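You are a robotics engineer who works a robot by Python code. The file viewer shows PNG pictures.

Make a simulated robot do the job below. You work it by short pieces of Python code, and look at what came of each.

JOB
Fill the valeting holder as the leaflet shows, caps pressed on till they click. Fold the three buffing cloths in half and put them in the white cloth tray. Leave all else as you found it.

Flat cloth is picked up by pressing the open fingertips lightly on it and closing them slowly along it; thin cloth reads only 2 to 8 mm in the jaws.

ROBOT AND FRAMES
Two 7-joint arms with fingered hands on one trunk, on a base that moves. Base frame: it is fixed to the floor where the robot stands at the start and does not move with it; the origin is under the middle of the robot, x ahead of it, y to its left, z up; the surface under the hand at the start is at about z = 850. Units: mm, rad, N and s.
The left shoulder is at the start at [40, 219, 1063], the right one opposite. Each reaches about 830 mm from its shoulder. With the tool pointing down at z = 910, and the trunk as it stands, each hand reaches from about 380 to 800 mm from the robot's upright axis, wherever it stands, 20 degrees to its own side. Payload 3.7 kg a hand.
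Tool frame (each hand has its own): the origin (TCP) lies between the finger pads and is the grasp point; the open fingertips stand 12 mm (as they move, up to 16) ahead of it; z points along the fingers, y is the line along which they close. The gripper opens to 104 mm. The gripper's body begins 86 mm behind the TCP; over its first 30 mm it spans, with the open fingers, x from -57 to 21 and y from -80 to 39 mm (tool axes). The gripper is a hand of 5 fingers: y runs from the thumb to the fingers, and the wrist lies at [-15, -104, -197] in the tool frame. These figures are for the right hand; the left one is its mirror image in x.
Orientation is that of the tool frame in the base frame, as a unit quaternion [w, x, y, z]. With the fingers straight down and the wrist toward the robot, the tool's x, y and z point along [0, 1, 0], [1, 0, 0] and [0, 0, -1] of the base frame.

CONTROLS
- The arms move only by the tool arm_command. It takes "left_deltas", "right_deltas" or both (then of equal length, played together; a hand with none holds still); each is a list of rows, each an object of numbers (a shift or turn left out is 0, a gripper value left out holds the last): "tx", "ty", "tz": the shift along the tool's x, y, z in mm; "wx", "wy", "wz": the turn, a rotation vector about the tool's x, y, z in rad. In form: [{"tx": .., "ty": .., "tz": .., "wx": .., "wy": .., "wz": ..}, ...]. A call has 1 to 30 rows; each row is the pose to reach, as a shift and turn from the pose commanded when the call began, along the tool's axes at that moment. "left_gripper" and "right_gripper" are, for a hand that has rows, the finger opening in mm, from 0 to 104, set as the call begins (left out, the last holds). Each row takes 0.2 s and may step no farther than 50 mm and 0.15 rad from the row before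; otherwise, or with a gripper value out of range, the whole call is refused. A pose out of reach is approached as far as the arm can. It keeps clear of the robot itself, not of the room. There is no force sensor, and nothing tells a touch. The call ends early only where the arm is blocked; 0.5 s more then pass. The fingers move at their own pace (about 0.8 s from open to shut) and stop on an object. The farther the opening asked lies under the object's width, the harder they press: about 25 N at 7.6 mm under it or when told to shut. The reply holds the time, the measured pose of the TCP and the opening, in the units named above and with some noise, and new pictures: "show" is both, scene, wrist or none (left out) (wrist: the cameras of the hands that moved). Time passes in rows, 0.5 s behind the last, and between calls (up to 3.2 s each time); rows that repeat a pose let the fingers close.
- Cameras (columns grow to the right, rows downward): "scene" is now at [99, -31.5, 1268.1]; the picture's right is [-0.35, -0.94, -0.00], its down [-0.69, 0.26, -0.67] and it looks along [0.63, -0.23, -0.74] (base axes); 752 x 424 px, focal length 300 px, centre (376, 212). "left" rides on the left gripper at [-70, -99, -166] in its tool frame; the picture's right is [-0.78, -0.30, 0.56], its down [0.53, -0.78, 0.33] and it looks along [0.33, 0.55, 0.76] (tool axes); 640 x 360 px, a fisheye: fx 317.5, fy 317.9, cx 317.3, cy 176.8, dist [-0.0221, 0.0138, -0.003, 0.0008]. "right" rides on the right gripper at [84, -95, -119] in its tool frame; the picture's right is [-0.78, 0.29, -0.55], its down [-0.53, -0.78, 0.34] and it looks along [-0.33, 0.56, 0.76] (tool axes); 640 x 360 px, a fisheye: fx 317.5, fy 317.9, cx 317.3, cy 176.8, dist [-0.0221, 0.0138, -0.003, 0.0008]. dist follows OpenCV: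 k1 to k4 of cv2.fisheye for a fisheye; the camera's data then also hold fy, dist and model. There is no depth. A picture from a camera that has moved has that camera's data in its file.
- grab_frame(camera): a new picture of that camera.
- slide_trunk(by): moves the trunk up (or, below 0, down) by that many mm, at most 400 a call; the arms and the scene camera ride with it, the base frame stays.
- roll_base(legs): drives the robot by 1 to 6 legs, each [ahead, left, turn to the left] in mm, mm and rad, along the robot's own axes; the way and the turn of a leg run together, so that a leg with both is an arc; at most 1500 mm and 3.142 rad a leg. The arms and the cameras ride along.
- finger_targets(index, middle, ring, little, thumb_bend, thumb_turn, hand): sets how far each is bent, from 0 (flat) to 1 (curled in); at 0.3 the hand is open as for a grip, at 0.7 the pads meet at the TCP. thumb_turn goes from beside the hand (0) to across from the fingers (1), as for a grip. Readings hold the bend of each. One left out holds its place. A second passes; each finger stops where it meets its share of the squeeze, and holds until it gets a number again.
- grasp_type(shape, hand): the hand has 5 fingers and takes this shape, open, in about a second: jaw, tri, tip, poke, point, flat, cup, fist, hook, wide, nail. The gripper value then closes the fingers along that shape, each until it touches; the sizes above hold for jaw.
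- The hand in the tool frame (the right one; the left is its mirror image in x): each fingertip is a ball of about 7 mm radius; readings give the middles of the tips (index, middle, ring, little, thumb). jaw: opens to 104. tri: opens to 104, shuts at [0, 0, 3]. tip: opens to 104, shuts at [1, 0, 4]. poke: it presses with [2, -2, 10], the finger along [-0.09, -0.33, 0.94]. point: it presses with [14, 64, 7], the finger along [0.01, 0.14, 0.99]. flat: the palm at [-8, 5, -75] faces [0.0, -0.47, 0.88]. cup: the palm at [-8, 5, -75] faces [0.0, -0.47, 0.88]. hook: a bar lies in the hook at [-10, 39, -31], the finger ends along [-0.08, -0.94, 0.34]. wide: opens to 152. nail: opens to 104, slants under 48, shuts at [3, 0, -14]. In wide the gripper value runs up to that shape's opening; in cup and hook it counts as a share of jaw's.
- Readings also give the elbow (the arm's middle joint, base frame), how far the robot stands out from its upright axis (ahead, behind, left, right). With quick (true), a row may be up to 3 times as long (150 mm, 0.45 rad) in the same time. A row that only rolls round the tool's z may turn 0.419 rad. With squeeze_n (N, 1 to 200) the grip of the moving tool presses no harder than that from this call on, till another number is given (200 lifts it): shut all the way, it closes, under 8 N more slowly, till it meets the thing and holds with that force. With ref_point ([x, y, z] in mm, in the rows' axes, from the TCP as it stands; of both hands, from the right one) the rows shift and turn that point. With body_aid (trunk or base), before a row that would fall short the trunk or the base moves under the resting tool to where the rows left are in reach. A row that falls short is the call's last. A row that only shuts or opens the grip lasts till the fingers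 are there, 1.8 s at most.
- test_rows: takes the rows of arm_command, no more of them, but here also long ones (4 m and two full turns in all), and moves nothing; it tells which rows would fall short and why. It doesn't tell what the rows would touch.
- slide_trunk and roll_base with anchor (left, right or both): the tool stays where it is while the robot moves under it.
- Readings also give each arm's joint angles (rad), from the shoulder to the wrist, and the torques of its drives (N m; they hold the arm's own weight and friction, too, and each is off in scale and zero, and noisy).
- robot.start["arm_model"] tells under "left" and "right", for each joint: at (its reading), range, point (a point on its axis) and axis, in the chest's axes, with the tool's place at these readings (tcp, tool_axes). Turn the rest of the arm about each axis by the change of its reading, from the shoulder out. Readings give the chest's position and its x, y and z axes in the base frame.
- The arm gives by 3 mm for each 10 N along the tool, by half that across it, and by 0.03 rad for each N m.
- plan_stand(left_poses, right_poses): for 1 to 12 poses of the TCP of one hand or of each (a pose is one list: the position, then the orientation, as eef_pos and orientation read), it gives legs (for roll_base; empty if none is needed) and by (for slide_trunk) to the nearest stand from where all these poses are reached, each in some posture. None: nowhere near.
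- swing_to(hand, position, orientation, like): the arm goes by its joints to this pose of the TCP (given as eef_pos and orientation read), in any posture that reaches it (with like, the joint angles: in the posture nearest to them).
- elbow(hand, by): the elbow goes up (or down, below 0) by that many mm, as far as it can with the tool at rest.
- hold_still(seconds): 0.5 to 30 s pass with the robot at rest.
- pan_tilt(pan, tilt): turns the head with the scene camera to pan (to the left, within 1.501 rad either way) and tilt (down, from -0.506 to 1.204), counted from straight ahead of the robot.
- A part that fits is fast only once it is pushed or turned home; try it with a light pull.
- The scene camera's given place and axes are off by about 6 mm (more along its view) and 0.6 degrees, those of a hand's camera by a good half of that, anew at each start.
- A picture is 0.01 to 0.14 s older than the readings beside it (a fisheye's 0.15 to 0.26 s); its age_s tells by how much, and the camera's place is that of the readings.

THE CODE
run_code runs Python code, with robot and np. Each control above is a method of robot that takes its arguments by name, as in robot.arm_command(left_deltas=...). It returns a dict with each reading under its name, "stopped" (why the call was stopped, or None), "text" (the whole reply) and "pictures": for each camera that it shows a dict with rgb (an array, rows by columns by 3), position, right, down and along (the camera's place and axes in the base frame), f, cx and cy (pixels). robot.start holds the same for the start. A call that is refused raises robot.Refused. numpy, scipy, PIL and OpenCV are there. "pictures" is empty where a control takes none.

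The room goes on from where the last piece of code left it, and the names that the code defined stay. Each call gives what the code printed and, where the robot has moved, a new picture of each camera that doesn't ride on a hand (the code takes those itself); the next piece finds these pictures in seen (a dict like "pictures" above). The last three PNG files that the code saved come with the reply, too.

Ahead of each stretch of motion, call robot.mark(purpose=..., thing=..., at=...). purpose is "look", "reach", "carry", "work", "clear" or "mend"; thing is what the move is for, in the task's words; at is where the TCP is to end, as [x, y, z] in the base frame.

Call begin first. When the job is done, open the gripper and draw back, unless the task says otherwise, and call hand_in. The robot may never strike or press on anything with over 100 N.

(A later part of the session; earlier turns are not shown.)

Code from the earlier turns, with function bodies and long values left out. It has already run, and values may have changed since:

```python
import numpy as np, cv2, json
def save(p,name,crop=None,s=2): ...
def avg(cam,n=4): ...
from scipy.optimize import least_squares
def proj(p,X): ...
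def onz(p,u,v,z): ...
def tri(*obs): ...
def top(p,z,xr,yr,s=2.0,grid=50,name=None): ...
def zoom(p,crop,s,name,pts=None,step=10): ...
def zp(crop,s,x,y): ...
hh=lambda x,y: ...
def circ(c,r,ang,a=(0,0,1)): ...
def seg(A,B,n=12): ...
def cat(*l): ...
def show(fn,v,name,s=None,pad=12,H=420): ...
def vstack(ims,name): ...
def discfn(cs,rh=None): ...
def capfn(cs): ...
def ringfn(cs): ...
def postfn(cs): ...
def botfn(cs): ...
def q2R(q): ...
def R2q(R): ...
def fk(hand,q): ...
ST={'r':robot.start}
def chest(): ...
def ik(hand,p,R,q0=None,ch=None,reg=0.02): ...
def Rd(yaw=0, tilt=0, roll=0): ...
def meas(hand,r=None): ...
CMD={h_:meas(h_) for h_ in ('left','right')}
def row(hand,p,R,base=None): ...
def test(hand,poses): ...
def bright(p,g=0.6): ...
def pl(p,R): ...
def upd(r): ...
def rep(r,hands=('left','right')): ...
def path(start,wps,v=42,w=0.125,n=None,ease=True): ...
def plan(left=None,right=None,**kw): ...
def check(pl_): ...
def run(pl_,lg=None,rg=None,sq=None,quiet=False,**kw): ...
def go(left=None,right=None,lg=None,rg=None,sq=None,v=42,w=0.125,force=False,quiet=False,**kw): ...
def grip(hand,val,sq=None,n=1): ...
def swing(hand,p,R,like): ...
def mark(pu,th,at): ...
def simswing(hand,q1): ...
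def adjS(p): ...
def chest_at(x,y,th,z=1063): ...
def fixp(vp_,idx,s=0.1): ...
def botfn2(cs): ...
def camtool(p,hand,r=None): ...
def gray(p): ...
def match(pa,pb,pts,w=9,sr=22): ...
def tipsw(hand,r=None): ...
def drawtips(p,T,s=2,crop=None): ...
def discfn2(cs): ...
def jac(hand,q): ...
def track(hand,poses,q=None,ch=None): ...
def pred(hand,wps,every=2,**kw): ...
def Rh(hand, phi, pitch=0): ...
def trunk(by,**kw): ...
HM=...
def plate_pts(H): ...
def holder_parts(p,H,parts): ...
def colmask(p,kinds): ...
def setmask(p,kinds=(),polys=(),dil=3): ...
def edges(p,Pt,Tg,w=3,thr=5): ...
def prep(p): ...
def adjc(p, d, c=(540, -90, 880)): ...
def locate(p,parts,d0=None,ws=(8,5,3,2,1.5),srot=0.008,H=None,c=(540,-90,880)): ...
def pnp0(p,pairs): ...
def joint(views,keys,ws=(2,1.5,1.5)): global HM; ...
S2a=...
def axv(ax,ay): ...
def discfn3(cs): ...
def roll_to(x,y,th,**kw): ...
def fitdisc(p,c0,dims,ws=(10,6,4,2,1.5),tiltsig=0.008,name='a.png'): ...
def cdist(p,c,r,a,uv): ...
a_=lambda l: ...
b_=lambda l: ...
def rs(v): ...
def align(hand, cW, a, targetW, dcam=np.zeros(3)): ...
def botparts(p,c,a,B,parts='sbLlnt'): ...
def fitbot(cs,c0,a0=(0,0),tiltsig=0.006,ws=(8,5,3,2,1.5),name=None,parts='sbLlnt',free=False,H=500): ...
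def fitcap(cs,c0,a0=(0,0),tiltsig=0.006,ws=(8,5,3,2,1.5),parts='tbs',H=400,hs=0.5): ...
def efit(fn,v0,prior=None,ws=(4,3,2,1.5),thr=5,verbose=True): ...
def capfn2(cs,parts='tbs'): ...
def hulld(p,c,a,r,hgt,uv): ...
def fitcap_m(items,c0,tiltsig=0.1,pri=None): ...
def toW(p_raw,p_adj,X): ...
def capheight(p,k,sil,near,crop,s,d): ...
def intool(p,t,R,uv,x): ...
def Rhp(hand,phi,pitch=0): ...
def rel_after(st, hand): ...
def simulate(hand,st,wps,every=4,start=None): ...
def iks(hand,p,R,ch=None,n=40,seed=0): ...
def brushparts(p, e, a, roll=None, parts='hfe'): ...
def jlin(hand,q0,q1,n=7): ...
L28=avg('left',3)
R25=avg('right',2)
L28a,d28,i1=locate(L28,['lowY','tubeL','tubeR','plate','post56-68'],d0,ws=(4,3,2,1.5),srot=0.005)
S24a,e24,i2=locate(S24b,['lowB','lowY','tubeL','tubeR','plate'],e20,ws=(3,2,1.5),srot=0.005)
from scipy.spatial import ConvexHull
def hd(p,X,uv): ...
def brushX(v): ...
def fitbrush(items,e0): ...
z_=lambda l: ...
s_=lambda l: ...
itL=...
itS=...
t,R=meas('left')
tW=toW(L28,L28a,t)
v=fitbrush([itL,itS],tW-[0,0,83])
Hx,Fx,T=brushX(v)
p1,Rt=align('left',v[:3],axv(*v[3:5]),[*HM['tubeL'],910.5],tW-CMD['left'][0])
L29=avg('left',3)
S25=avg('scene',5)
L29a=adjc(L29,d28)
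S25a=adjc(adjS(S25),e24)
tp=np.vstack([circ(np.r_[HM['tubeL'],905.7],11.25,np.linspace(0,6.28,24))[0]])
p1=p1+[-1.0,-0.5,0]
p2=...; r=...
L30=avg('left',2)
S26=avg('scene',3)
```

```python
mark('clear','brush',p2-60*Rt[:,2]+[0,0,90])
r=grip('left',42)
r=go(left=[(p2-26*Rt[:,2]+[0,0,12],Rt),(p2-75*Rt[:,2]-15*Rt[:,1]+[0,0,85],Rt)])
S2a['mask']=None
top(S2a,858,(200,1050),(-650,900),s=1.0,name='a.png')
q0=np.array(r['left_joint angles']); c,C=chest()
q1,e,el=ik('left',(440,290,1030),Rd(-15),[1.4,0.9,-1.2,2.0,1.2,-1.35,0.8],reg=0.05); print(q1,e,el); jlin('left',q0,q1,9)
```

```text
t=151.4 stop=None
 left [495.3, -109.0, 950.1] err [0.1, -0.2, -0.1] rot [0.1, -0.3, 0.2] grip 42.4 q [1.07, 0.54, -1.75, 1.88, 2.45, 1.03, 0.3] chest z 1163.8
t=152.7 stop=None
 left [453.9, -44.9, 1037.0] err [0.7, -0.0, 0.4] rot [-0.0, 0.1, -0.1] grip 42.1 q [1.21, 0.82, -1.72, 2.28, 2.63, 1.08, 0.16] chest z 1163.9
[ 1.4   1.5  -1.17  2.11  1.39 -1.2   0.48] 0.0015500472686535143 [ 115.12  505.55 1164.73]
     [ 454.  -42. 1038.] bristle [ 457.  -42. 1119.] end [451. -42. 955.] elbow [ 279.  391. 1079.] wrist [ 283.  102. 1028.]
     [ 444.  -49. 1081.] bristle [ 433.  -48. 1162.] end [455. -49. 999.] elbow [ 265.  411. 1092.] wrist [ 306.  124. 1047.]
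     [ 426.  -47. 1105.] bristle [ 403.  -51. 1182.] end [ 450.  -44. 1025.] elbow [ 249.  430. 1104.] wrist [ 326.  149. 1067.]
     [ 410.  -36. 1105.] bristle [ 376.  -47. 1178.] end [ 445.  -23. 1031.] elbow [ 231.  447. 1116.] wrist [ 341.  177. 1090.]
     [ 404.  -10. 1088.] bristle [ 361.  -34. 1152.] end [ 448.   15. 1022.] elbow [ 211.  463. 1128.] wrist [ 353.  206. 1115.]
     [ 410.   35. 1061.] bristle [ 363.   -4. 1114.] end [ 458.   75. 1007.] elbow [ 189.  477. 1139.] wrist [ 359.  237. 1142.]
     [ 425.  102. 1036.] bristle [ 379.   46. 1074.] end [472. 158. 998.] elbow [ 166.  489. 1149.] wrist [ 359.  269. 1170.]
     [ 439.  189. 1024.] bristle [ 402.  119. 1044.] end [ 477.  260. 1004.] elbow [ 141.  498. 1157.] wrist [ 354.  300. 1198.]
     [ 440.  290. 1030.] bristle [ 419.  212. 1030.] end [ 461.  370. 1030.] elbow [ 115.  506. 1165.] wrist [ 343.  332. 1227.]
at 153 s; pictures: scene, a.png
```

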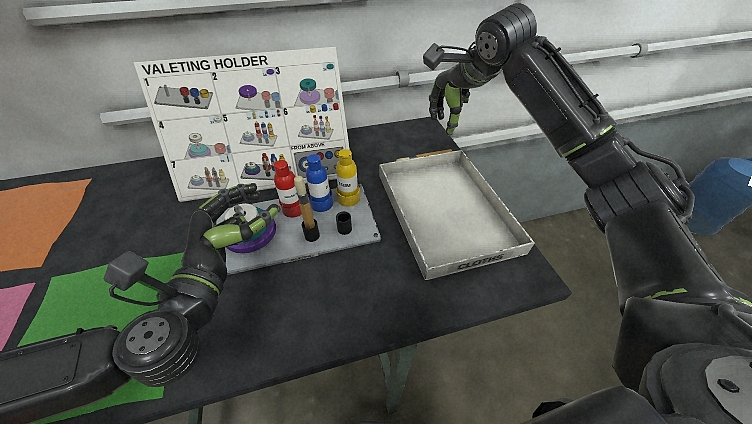

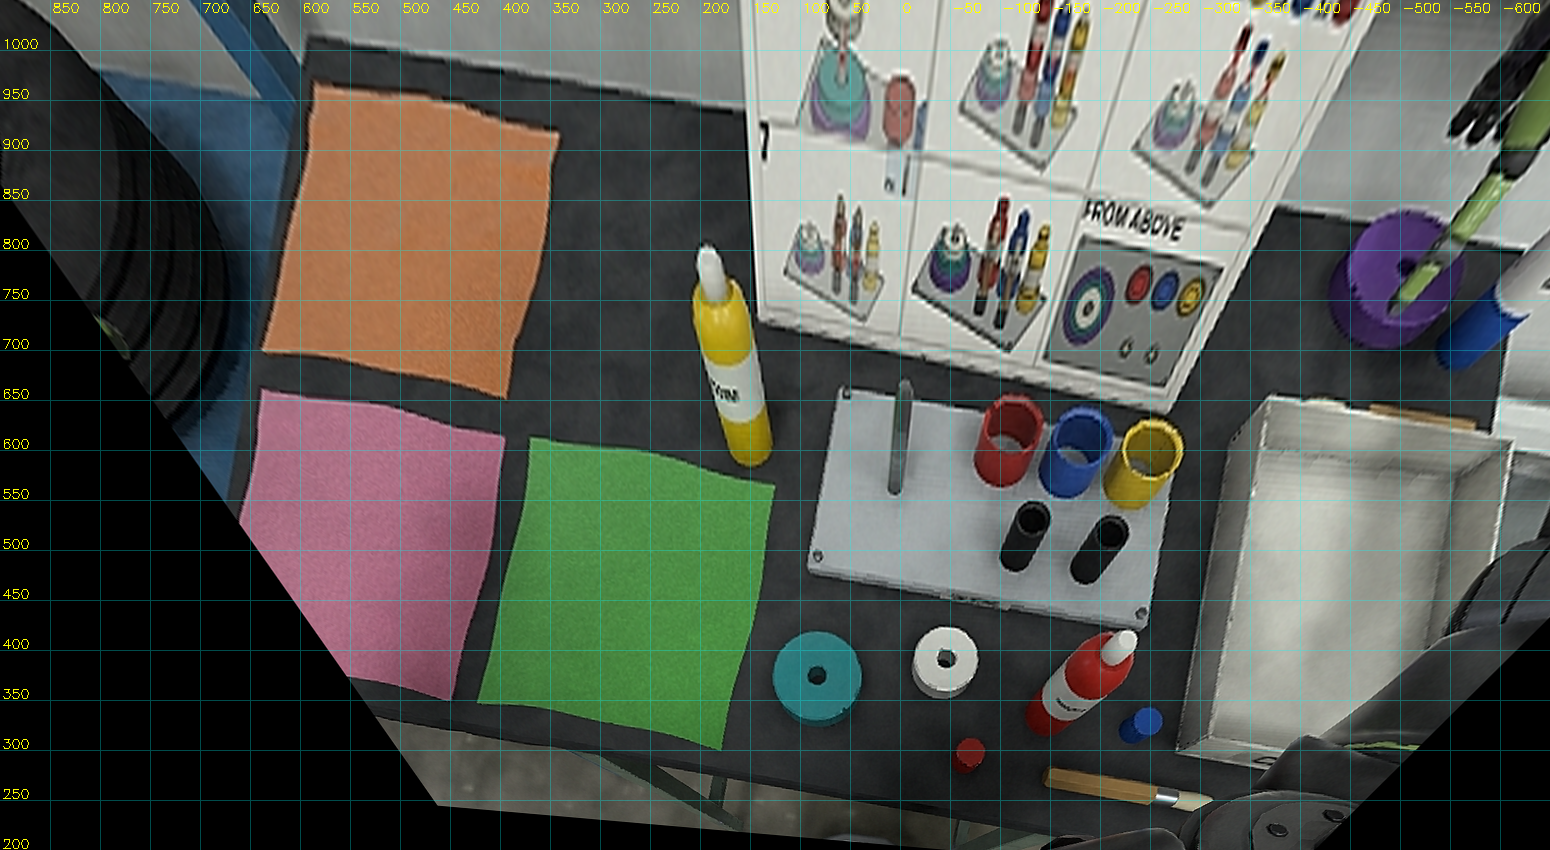

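```python
q1,e,el=ik('left',(450,260,1030),Rd(-15),[1.4,0.85,-1.25,2.05,1.1,-1.38,0.95],reg=0.3); q1,e,el=ik('left',(450,260,1030),Rd(-15),q1,reg=0.02); print(q1,e,el)
mark('clear','brush',(450,260,1030))
r=swing('left',(450,260,1030),Rd(-15),q1)
mark('reach','second brush',(656,-470,864))
r=roll_to(6,4,0.0)
Rb=Rd(-9.3); 
end2=np.array([610.5,-544,0]); b2=end2+82*Rb[:,0]+33*Rb[:,1]; b2[2]=864; print(b2)
o=pred('right',[(b2+[-8,10,95],Rb),(b2+[0,0,45],Rb),(b2,Rb)],every=2)
r=go(right=[(b2+[-8,10,95],Rb),(b2+[0,0,48],Rb)],rg=92); print(r['right_fingertips'])
R26=avg('right',3); vstack([drawtips(R26,tipsw('right'))],'b.png')
```

```text
[ 1.42  1.4  -1.17  2.12  1.33 -1.24  0.58] 2.5141891889879376e-07 [ 144.57  497.06 1160.58]
t=156.9 stop=None
 left [450.0, 259.8, 1030.2] err [0.0, -0.2, 0.2] rot [0.1, 0.1, 0.0] grip 42.1 q [1.39, 1.4, -1.14, 2.12, 1.34, -1.25, 0.57] chest z 1163.3
[28.531464929041817, 19.80306841360899, 0.103] [8.6, -3.8, 0.001]
t=158.5 stop=None
 left [448.1, 326.2, 1029.3] err [0.0, 0.0, 0.0] rot [0.0, 0.0, 0.0] grip 42.1 q [1.39, 1.4, -1.14, 2.12, 1.34, -1.25, 0.57]
 right [611.6, -357.7, 1020.3] err [0.0, 0.0, 0.0] rot [0.0, 0.0, 0.0] grip 45.5 q [1.12, 0.83, -0.65, 1.46, 0.89, -1.49, 0.39] chest z 1163.4
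[ 656.32 -468.41  864.  ]
   [ 620. -385. 1015.] q [ 1.13  0.84 -0.64  1.37  0.9  -1.44  0.32] elbow [ 256. -445. 1085.] wrist [ 515. -390. 1212.] e 0.0
   [ 643. -448.  976.] q [ 1.12  0.83 -0.64  1.11  0.9  -1.29  0.18] elbow [ 258. -442. 1082.] wrist [ 537. -448. 1173.] e 0.0
   [ 656. -468.  910.] q [ 1.06  0.77 -0.64  0.93  0.89 -1.11  0.1 ] elbow [ 263. -430. 1064.] wrist [ 551. -466. 1107.] e 0.0
   [ 656. -468.  864.] q [ 1.    0.75 -0.65  0.88  0.89 -1.01  0.08] elbow [ 261. -423. 1047.] wrist [ 551. -466. 1061.] e 0.0
t=160.0 stop=None
 right [655.7, -469.2, 911.7] err [-0.6, -0.8, -0.3] rot [0.1, -0.2, -0.1] grip 93.1 q [1.05, 0.78, -0.62, 0.96, 0.87, -1.13, 0.11] chest z 1163.3
[[8.5, 52.9, 4.1], [-9.2, 53.5, 4.0], [-24.5, -6.7, -56.3], [-36.1, -7.9, -61.8], [-0.1, -53.9, 3.3]]
at 160 s; pictures: scene, b.png
```

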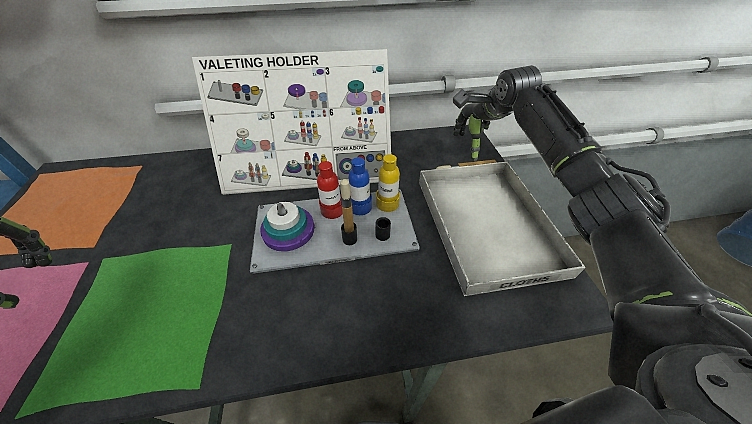

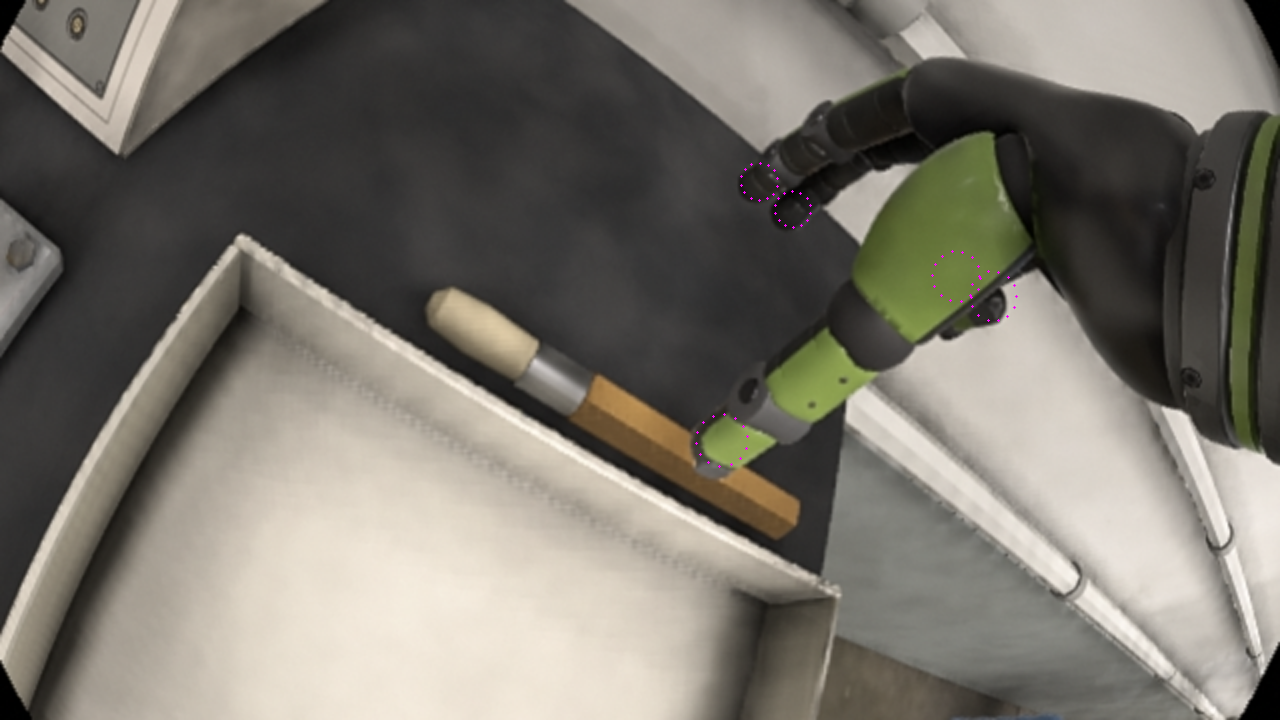

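```python
t,R=meas('right')
for z in (884,887,890,893):
    A=onz(R26,*hh(241,235),z);B=onz(R26,*hh(840,591),z);M_=onz(R26,*hh(600,446),z); print(z,'len %.1f'%np.linalg.norm(A-B),(R.T@(A-t)).round(1),(R.T@(M_-t)).round(1),(R.T@(B-t)).round(1))
for z in (857,860,863):
    A=onz(R26,*hh(432,303),z);B=onz(R26,*hh(788,521),z); C_=onz(R26,*hh(584,396),z); V=onz(R26,*hh(650,452),z); print(z,'len %.1f'%np.linalg.norm(A-B),'tip',(R.T@(A-t)).round(1),'shoulder',(R.T@(C_-t)).round(1),'end',(R.T@(B-t)).round(1))
print('tri',tri((R25,(293/1.5-.2),(140/1.5-.2)),(R26,*hh(241,235))),tri((R25,555/1.5-.2,312/1.5-.2),(R26,*hh(840,591))))
print('thumb back',[intool(R26,t,R,hh(*q),0) for q in [(715,478),(745,470),(790,443),(812,425),(868,382)]])
zoom(R26,(270,170,430,300),9,'a.png')
```

```text
884 len 220.6 [134.6 -65.6  27.9] [ 22.1 -61.4  27.6] [-86.  -65.5  27.3]
887 len 216.1 [133.6 -67.1  24.9] [ 23.4 -62.9  24.6] [-82.5 -67.   24.3]
890 len 211.6 [132.6 -68.6  21.9] [ 24.7 -64.5  21.6] [-79.  -68.4  21.3]
893 len 207.1 [131.7 -70.   18.9] [ 26.  -66.   18.6] [-75.4 -69.9  18.3]
857 len 159.3 tip [ 80.7 -35.3  54.9] shoulder [ 21.9 -34.2  54.7] end [-78.6 -35.   54.4]
860 len 156.6 tip [ 80.8 -37.1  51.9] shoulder [ 23.  -36.   51.7] end [-75.7 -36.8  51.4]
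863 len 153.8 tip [ 80.9 -38.8  48.8] shoulder [ 24.1 -37.8  48.7] end [-72.9 -38.6  48.4]
tri (array([ 616.32, -323.46,  880.83]), [1.8, 1.8]) (array([ 579.96, -551.51,  879.61]), [2.1, 2.1])
thumb back [array([  0. , -66.2,   1.6]), array([  0. , -66.6,  -9.9]), array([  0. , -63.1, -24.2]), array([  0. , -60.2, -30.6]), array([  0. , -54.3, -46.3])]
at 160 s; pictures: a.png
```

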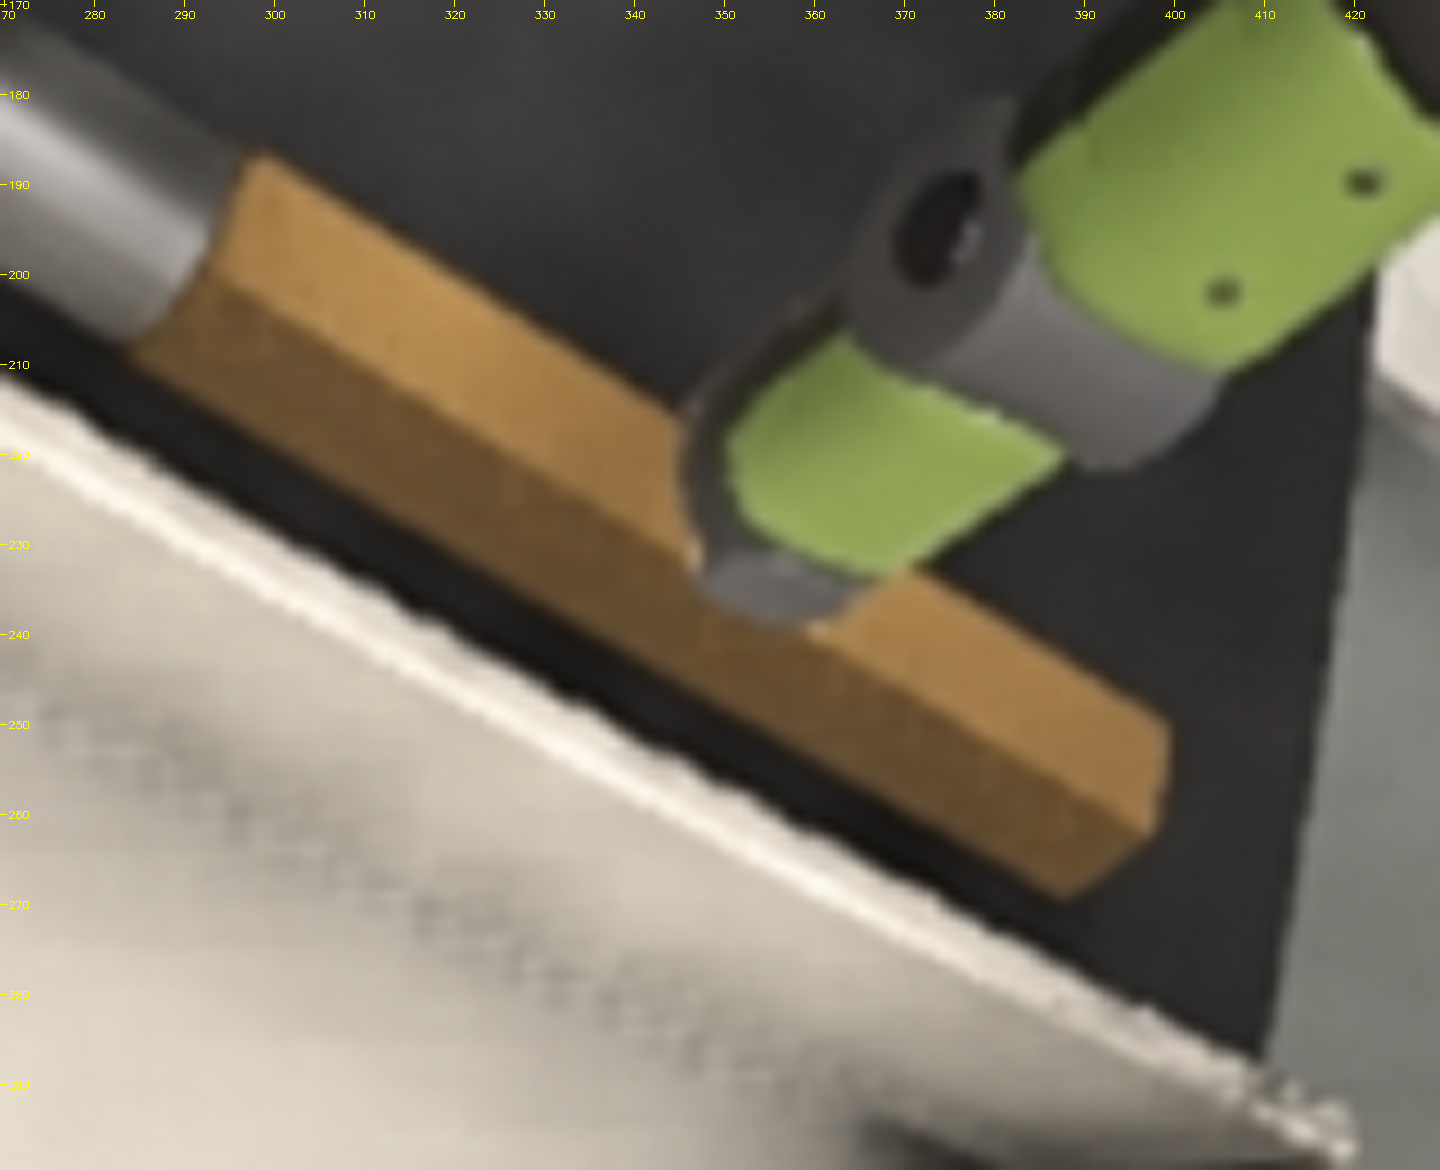

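```python
zz=lambda x,y: zp((270,170),9,x,y)
for zt in (845,849,853):
    print(zt,'wall',[(R.T@(onz(R26,*zz(*q),zt+37)-t)).round(1) for q in [(300,527),(720,755),(1100,978)]],'vertex',[(R.T@(onz(R26,*zz(*q),zt+8.7)-t)).round(1) for q in [(300,455),(900,805)]],
      'top edges',[(R.T@(onz(R26,*zz(*q),zt+17.3)-t)).round(1) for q in [(450,415),(500,300)]])
```

```text
845 wall [array([ 18.3, -62.2,  29.6]), array([-17. , -61.6,  29.5]), array([-56.3, -62.7,  29.4])] vertex [array([  7.3, -42.7,  57.9]), array([-56.2, -43. ,  57.7])] top edges [array([  0.7, -37.9,  49.3]), array([ -0.3, -26.8,  49.3])]
849 wall [array([ 20.1, -64.3,  25.6]), array([-14.2, -63.6,  25.5]), array([-52.4, -64.7,  25.4])] vertex [array([  9.1, -44.8,  53.9]), array([-52.9, -45.1,  53.7])] top edges [array([  2.7, -40.2,  45.3]), array([  1.8, -29.4,  45.3])]
853 wall [array([ 22. , -66.3,  21.6]), array([-11.4, -65.6,  21.5]), array([-48.6, -66.7,  21.4])] vertex [array([ 10.9, -47. ,  49.9]), array([-49.7, -47.3,  49.7])] top edges [array([  4.8, -42.6,  41.3]), array([  3.8, -32.1,  41.3])]
at 160 s; pictures: none, as the robot has not moved
```

```python
p0=CMD['right'][0].copy(); p0[:2]=t[:2]+0.3*Rb[:2,1]
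r=go(right=[(np.r_[p0[:2],880],Rb)],v=10); print(r['right_fingertips'])
R27=avg('right',3); vstack([drawtips(R27,tipsw('right'),4,(240,60,500,300))],'b.png')
t,R=meas('right')
```

```text
t=162.1 stop=None
 right [655.8, -470.6, 879.6] err [-0.2, -1.4, -0.4] rot [0.3, -0.3, -0.0] grip 93.0 q [1.0, 0.76, -0.62, 0.92, 0.87, -1.06, 0.09] chest z 1163.3
[[8.5, 52.9, 4.1], [-9.2, 53.5, 4.0], [-24.5, -6.7, -56.3], [-36.1, -7.9, -61.8], [-0.1, -53.9, 3.3]]
at 162 s; pictures: scene, b.png
```

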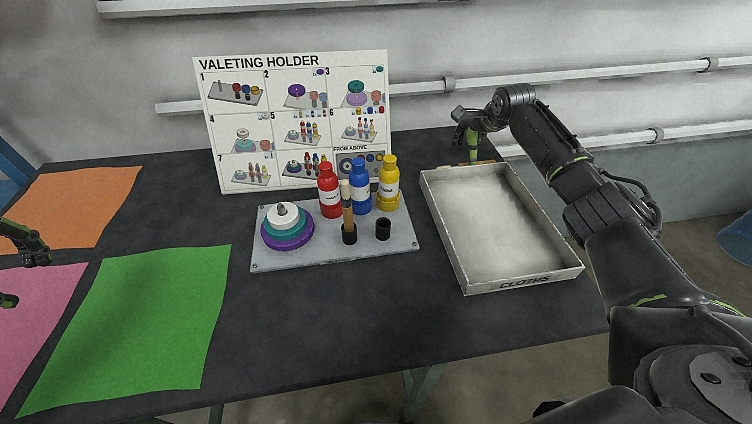

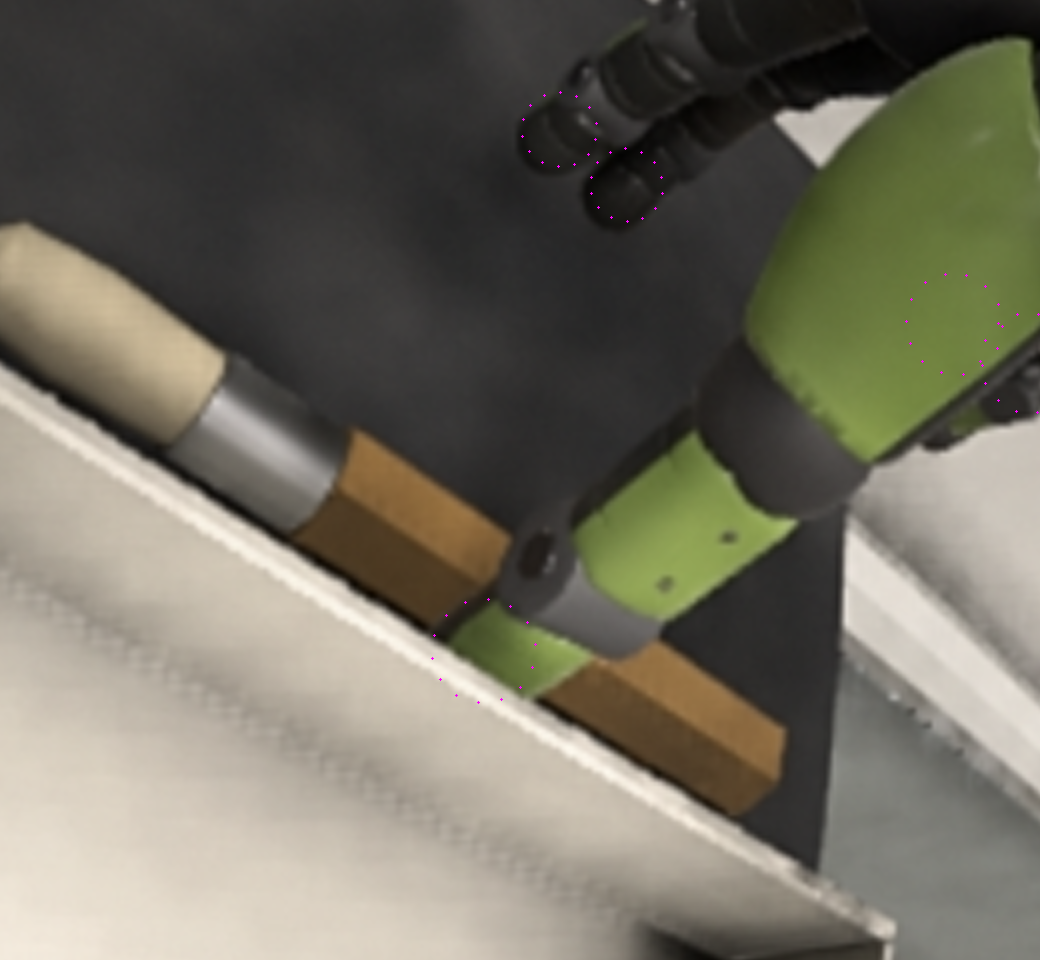

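```python
print(CMD['right'][0], meas('right')[0])
s=avg('scene',3); r_=avg('right',3)
save(s,'s.png'); save(r_,'r.png')
```

```text
[ 656.   -469.25  880.  ] [ 655.8 -470.6  879.6]
at 162 s; pictures: s.png, r.png
```

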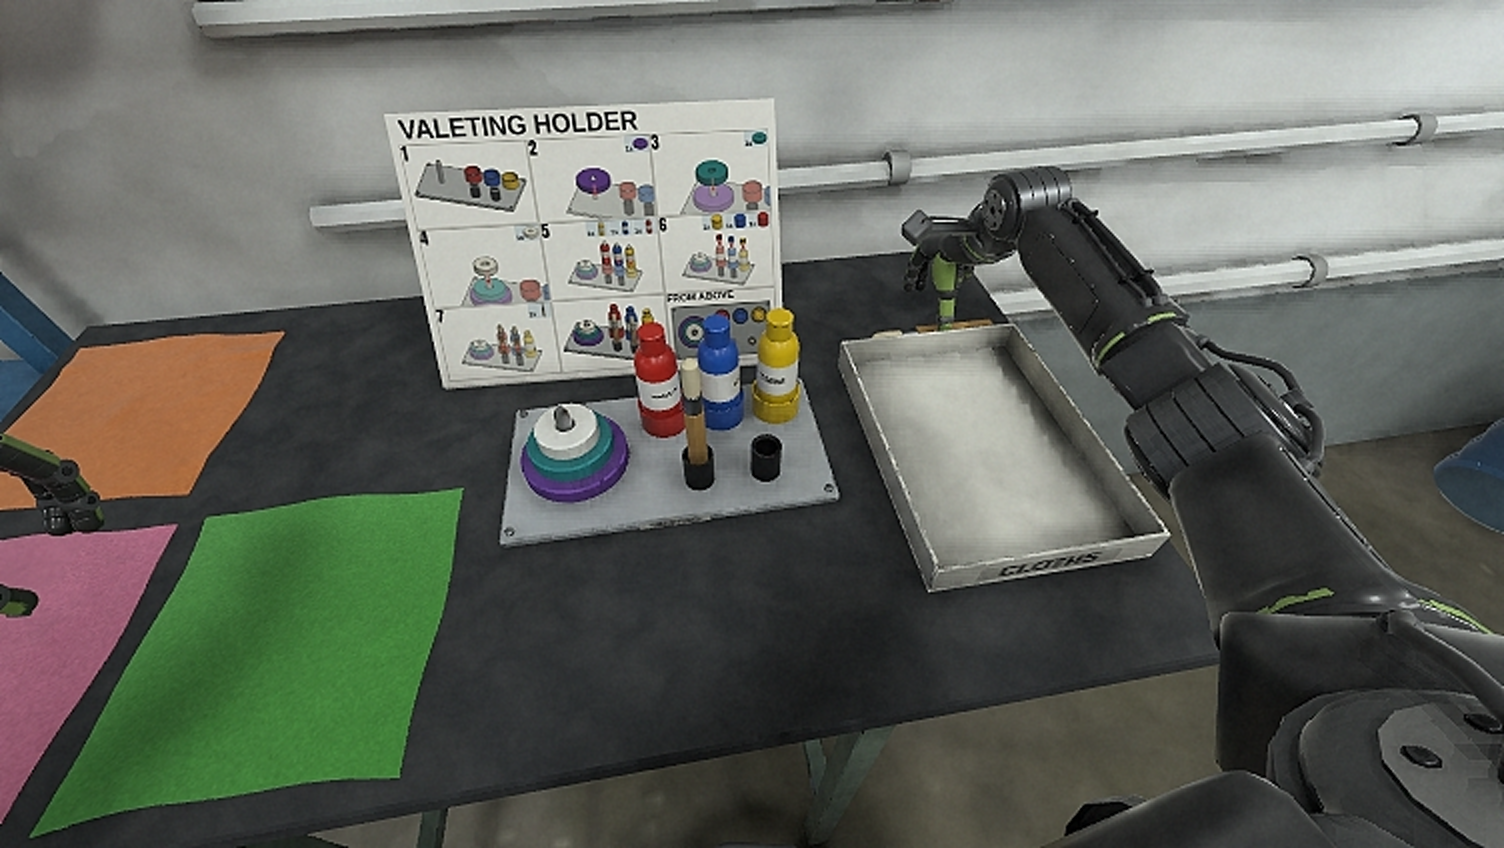

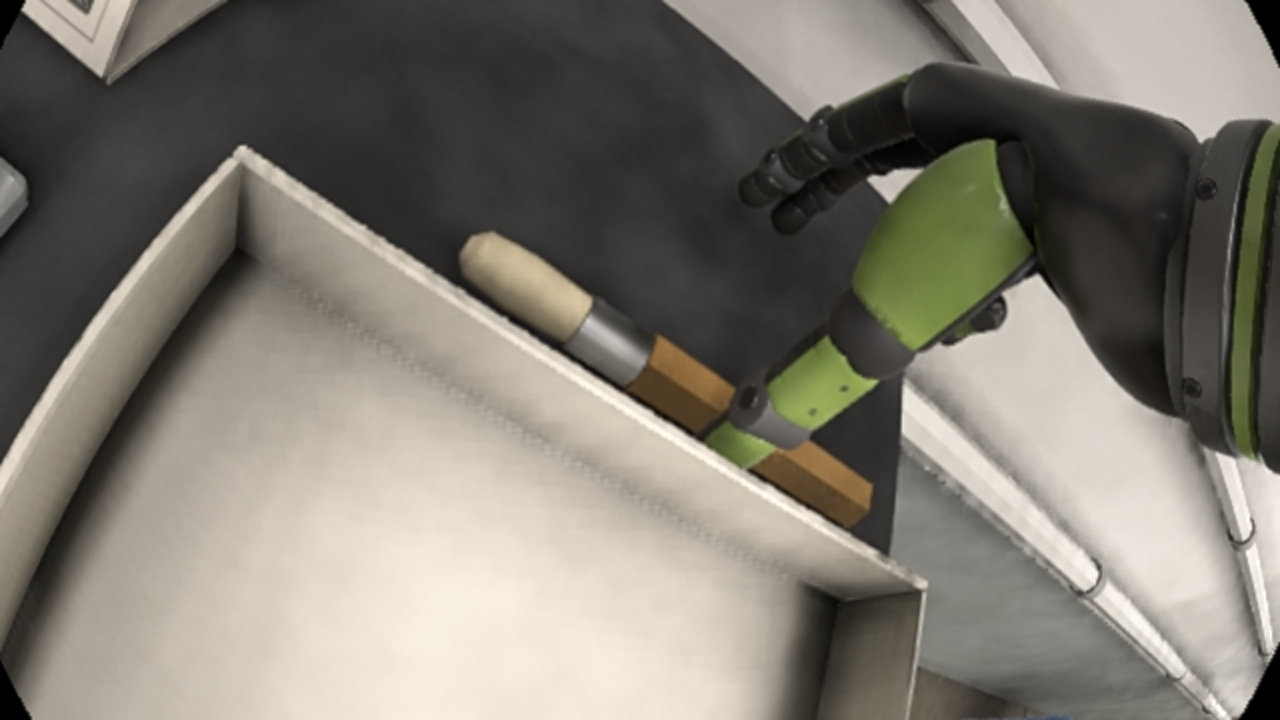

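```python
p0,Rb_=CMD['right']
print(p0, ST['r']['right_joint angles'])
r=run({'right':[(np.r_[p0[:2],z],Rb_) for z in (874,869,865,863)]})
r_=avg('right',3); save(r_,'r.png')
print(meas('right')[0]-CMD['right'][0])
print({k:v for k,v in ST['r'].items() if k.startswith('right')})
```

```text
[ 656.   -469.25  880.  ] [1.004, 0.756, -0.616, 0.915, 0.871, -1.058, 0.089]
t=163.2 stop=None
 right [656.0, -471.5, 863.7] err [0.0, -2.3, 0.7] rot [0.3, -0.3, -0.1] grip 92.8 q [0.98, 0.74, -0.61, 0.89, 0.87, -1.02, 0.08] chest z 1163.3
[ 0.   -2.25  0.7 ]
{'right_eef_pos': [656.0, -471.5, 863.7], 'right_orientation': [0.0, 0.763, 0.647, 0.004], 'right_grip_width': 92.8, 'right_shape': 'tri', 'right_bend': [0.35, 0.35, 0.95, 0.96, 0.33, 0.98], 'right_fingertips': [[8.5, 52.9, 4.1], [-9.2, 53.5, 4.0], [-24.5, -6.7, -56.3], [-36.1, -7.9, -61.8], [-0.1, -53.9, 3.3]], 'right_joint angles': [0.983, 0.745, -0.614, 0.888, 0.871, -1.021, 0.079], 'right_joint torques': [15.24, 5.11, 4.33, 3.31, -0.05, 0.81, 0.0], 'right_elbow': [258.0, -426.1, 1044.1], "right joints allow a turn about the tool's z of": [1.222, -0.524]}
at 163 s; pictures: scene, r.png
```

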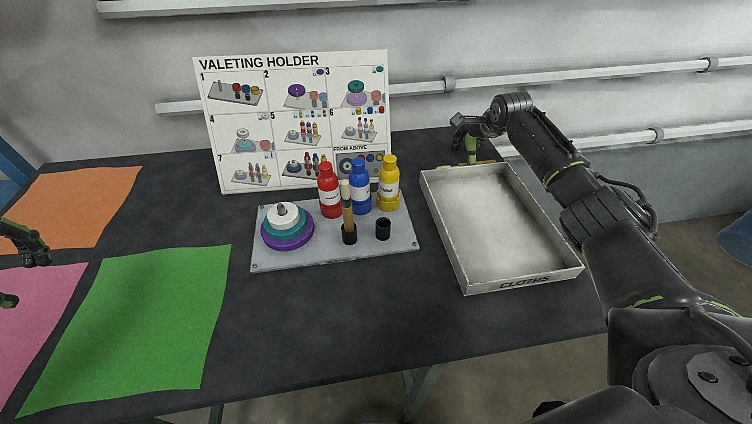

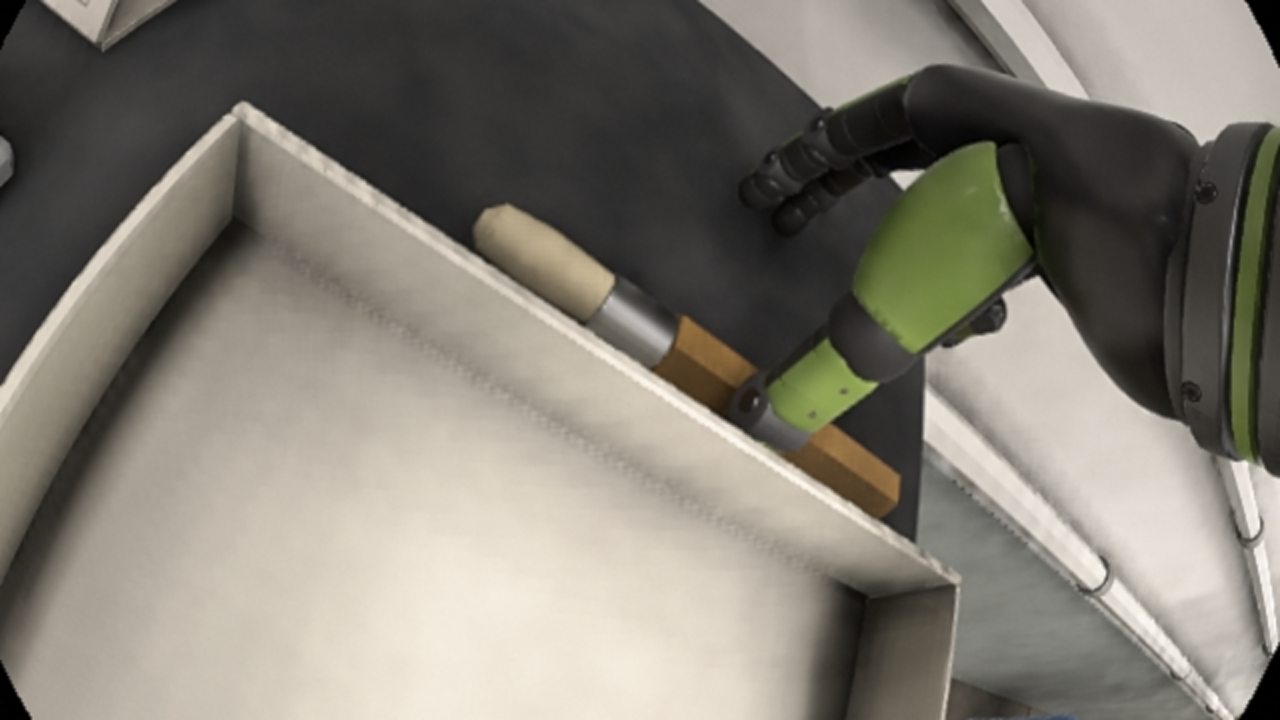

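```python
r=run({'right':[(np.r_[p0[:2],z],Rb_) for z in (860,)]})
print(r['right_joint torques'], r['right_fingertips'])
r_=avg('right',3); save(r_,'r.png')
```

```text
t=163.5 stop=None
 right [656.2, -471.3, 863.2] err [0.2, -2.1, 3.2] rot [0.2, -0.6, -0.1] grip 92.5 q [0.98, 0.74, -0.61, 0.89, 0.87, -1.01, 0.08] chest z 1163.2
[13.24, 4.92, 3.46, 2.99, 0.03, 0.42, 0.0] [[8.5, 52.9, 4.1], [-9.2, 53.5, 4.0], [-24.5, -6.7, -56.3], [-36.1, -7.9, -61.8], [-0.1, -53.9, 3.3]]
at 164 s; pictures: scene, r.png
```

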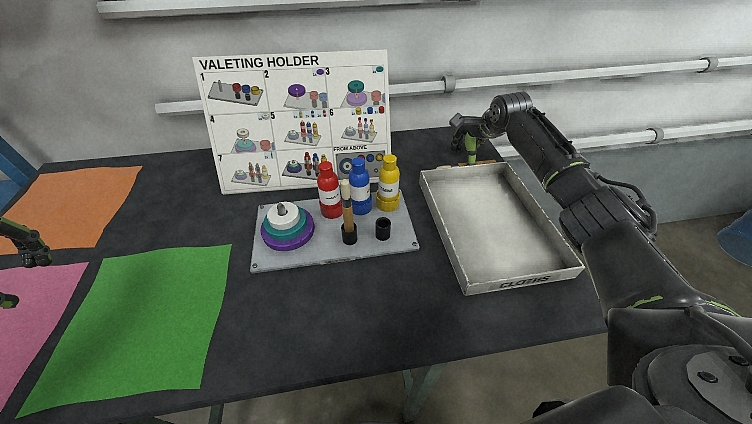

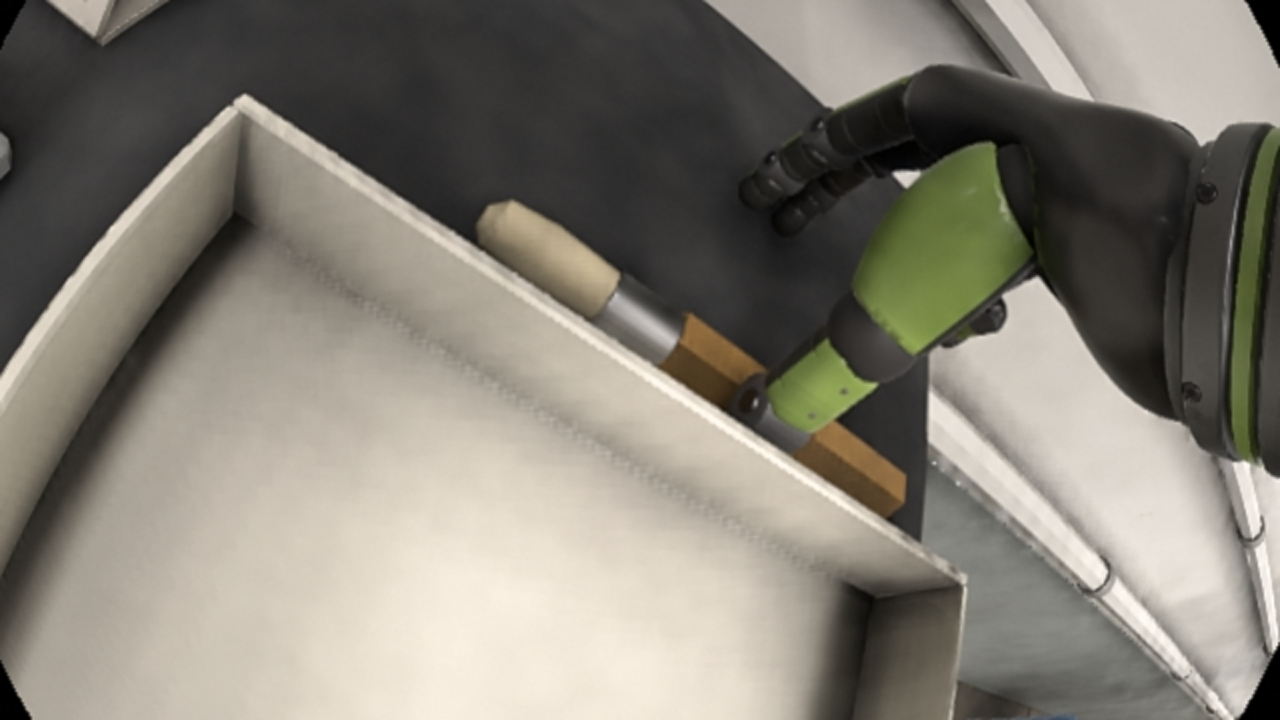

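```python
pg=np.r_[p0[:2],863.0]
r=run({'right':[(pg,Rb_)]*5},rg=0,sq=18)
print(r['right_joint torques'], r['right_fingertips'], r['right_bend'])
r_=avg('right',3); save(r_,'r.png')
```

```text
t=165.0 stop=None
 right [655.7, -471.2, 863.5] err [-0.3, -2.0, 0.5] rot [0.2, -0.4, -0.1] grip 55.5 q [0.98, 0.74, -0.61, 0.89, 0.87, -1.02, 0.08] chest z 1163.1
[15.71, 5.28, 3.95, 3.22, 0.06, 0.6, -0.11] [[9.0, 30.8, 4.5], [-8.5, 35.8, 2.7], [-24.5, -6.7, -56.3], [-36.1, -7.9, -61.8], [-0.8, -36.8, 2.8]] [0.51, 0.48, 0.95, 0.96, 0.48, 1.0]
at 165 s; pictures: scene, r.png
```

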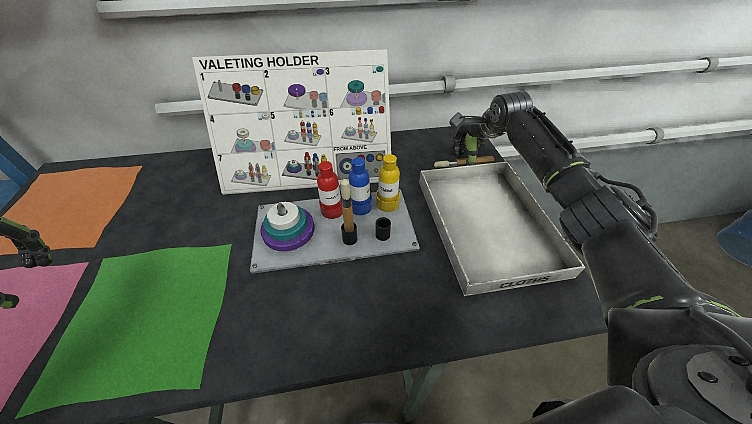

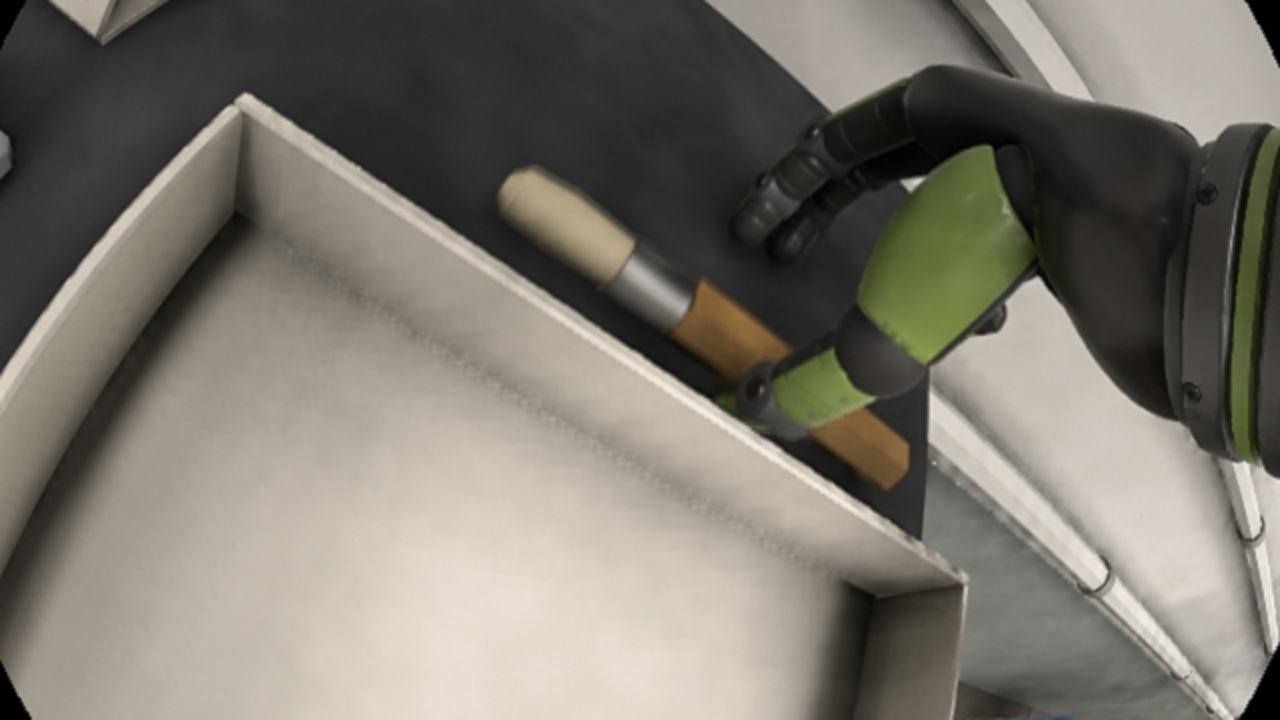

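```python
r=robot.grab_frame(camera='right'); print(r['text'][:900])
print(r.get('right_grip_width'), r.get('right_fingertips'))
save(r['pictures']['right'],'r.png')
```

```text
taken
None None
at 166 s; pictures: r.png
```

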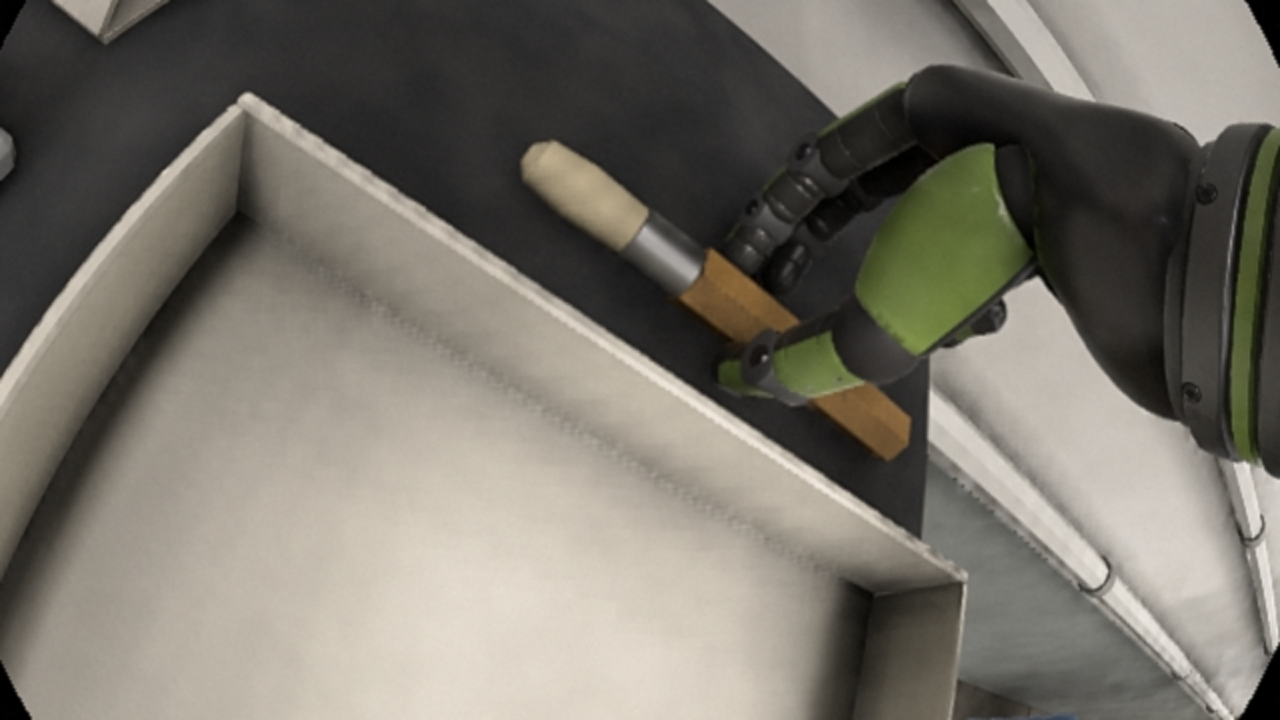

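```python
r=upd(robot.hold_still(seconds=0.8)); rep(r,('right',))
print(r['right_joint torques'], r['right_fingertips'], r['right_bend'])
r_=avg('right',3); save(r_,'r.png')
```

```text
t=167.1 stop=None
 right [656.0, -471.0, 863.7] err [0.0, -1.8, 0.7] rot [0.3, -0.3, -0.1] grip 14.8 q [0.98, 0.74, -0.61, 0.89, 0.87, -1.02, 0.08] chest z 1163.1
[13.76, 5.53, 3.9, 3.25, 0.05, 0.38, -0.06] [[9.5, 10.1, 3.8], [-8.8, 12.8, 2.9], [-25.0, -6.9, -57.8], [-36.3, -7.4, -63.5], [0.1, -17.9, 3.7]] [0.67, 0.67, 0.97, 0.98, 0.62, 1.0]
at 167 s; pictures: scene, r.png
```

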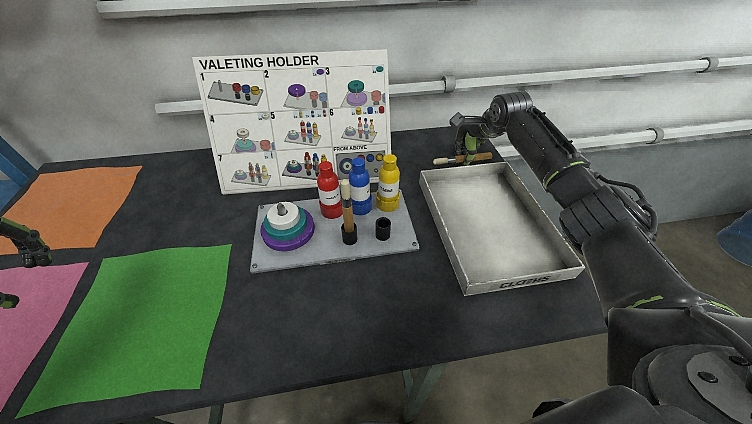

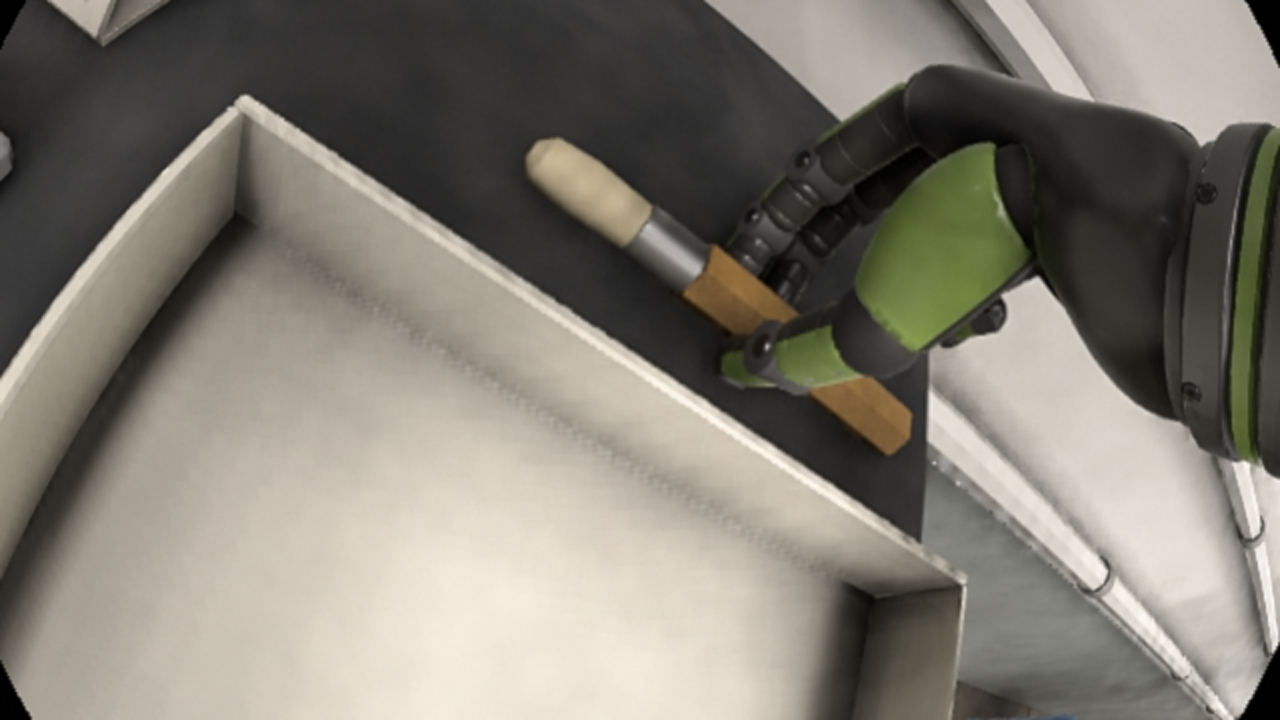

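```python
mark('carry','second brush',[478,-172,965])
r=run({'right':[(np.r_[p0[:2],z],Rb_) for z in (867,874,885,903,925,940)]})
print(r['right_fingertips'], r['right_bend'])
r_=avg('right',3); save(r_,'r.png')
```

```text
t=168.7 stop=None
 right [655.9, -470.9, 940.8] err [-0.1, -1.7, 0.8] rot [0.1, -0.2, -0.0] grip 11.8 q [1.11, 0.79, -0.64, 0.96, 0.89, -1.18, 0.11] chest z 1163.2
[[8.8, 9.9, 3.7], [-8.6, 10.8, 2.6], [-24.6, -5.9, -64.1], [-36.7, -4.9, -69.6], [0.1, -17.9, 3.7]] [0.67, 0.67, 1.0, 1.0, 0.62, 1.0]
at 169 s; pictures: scene, r.png
```

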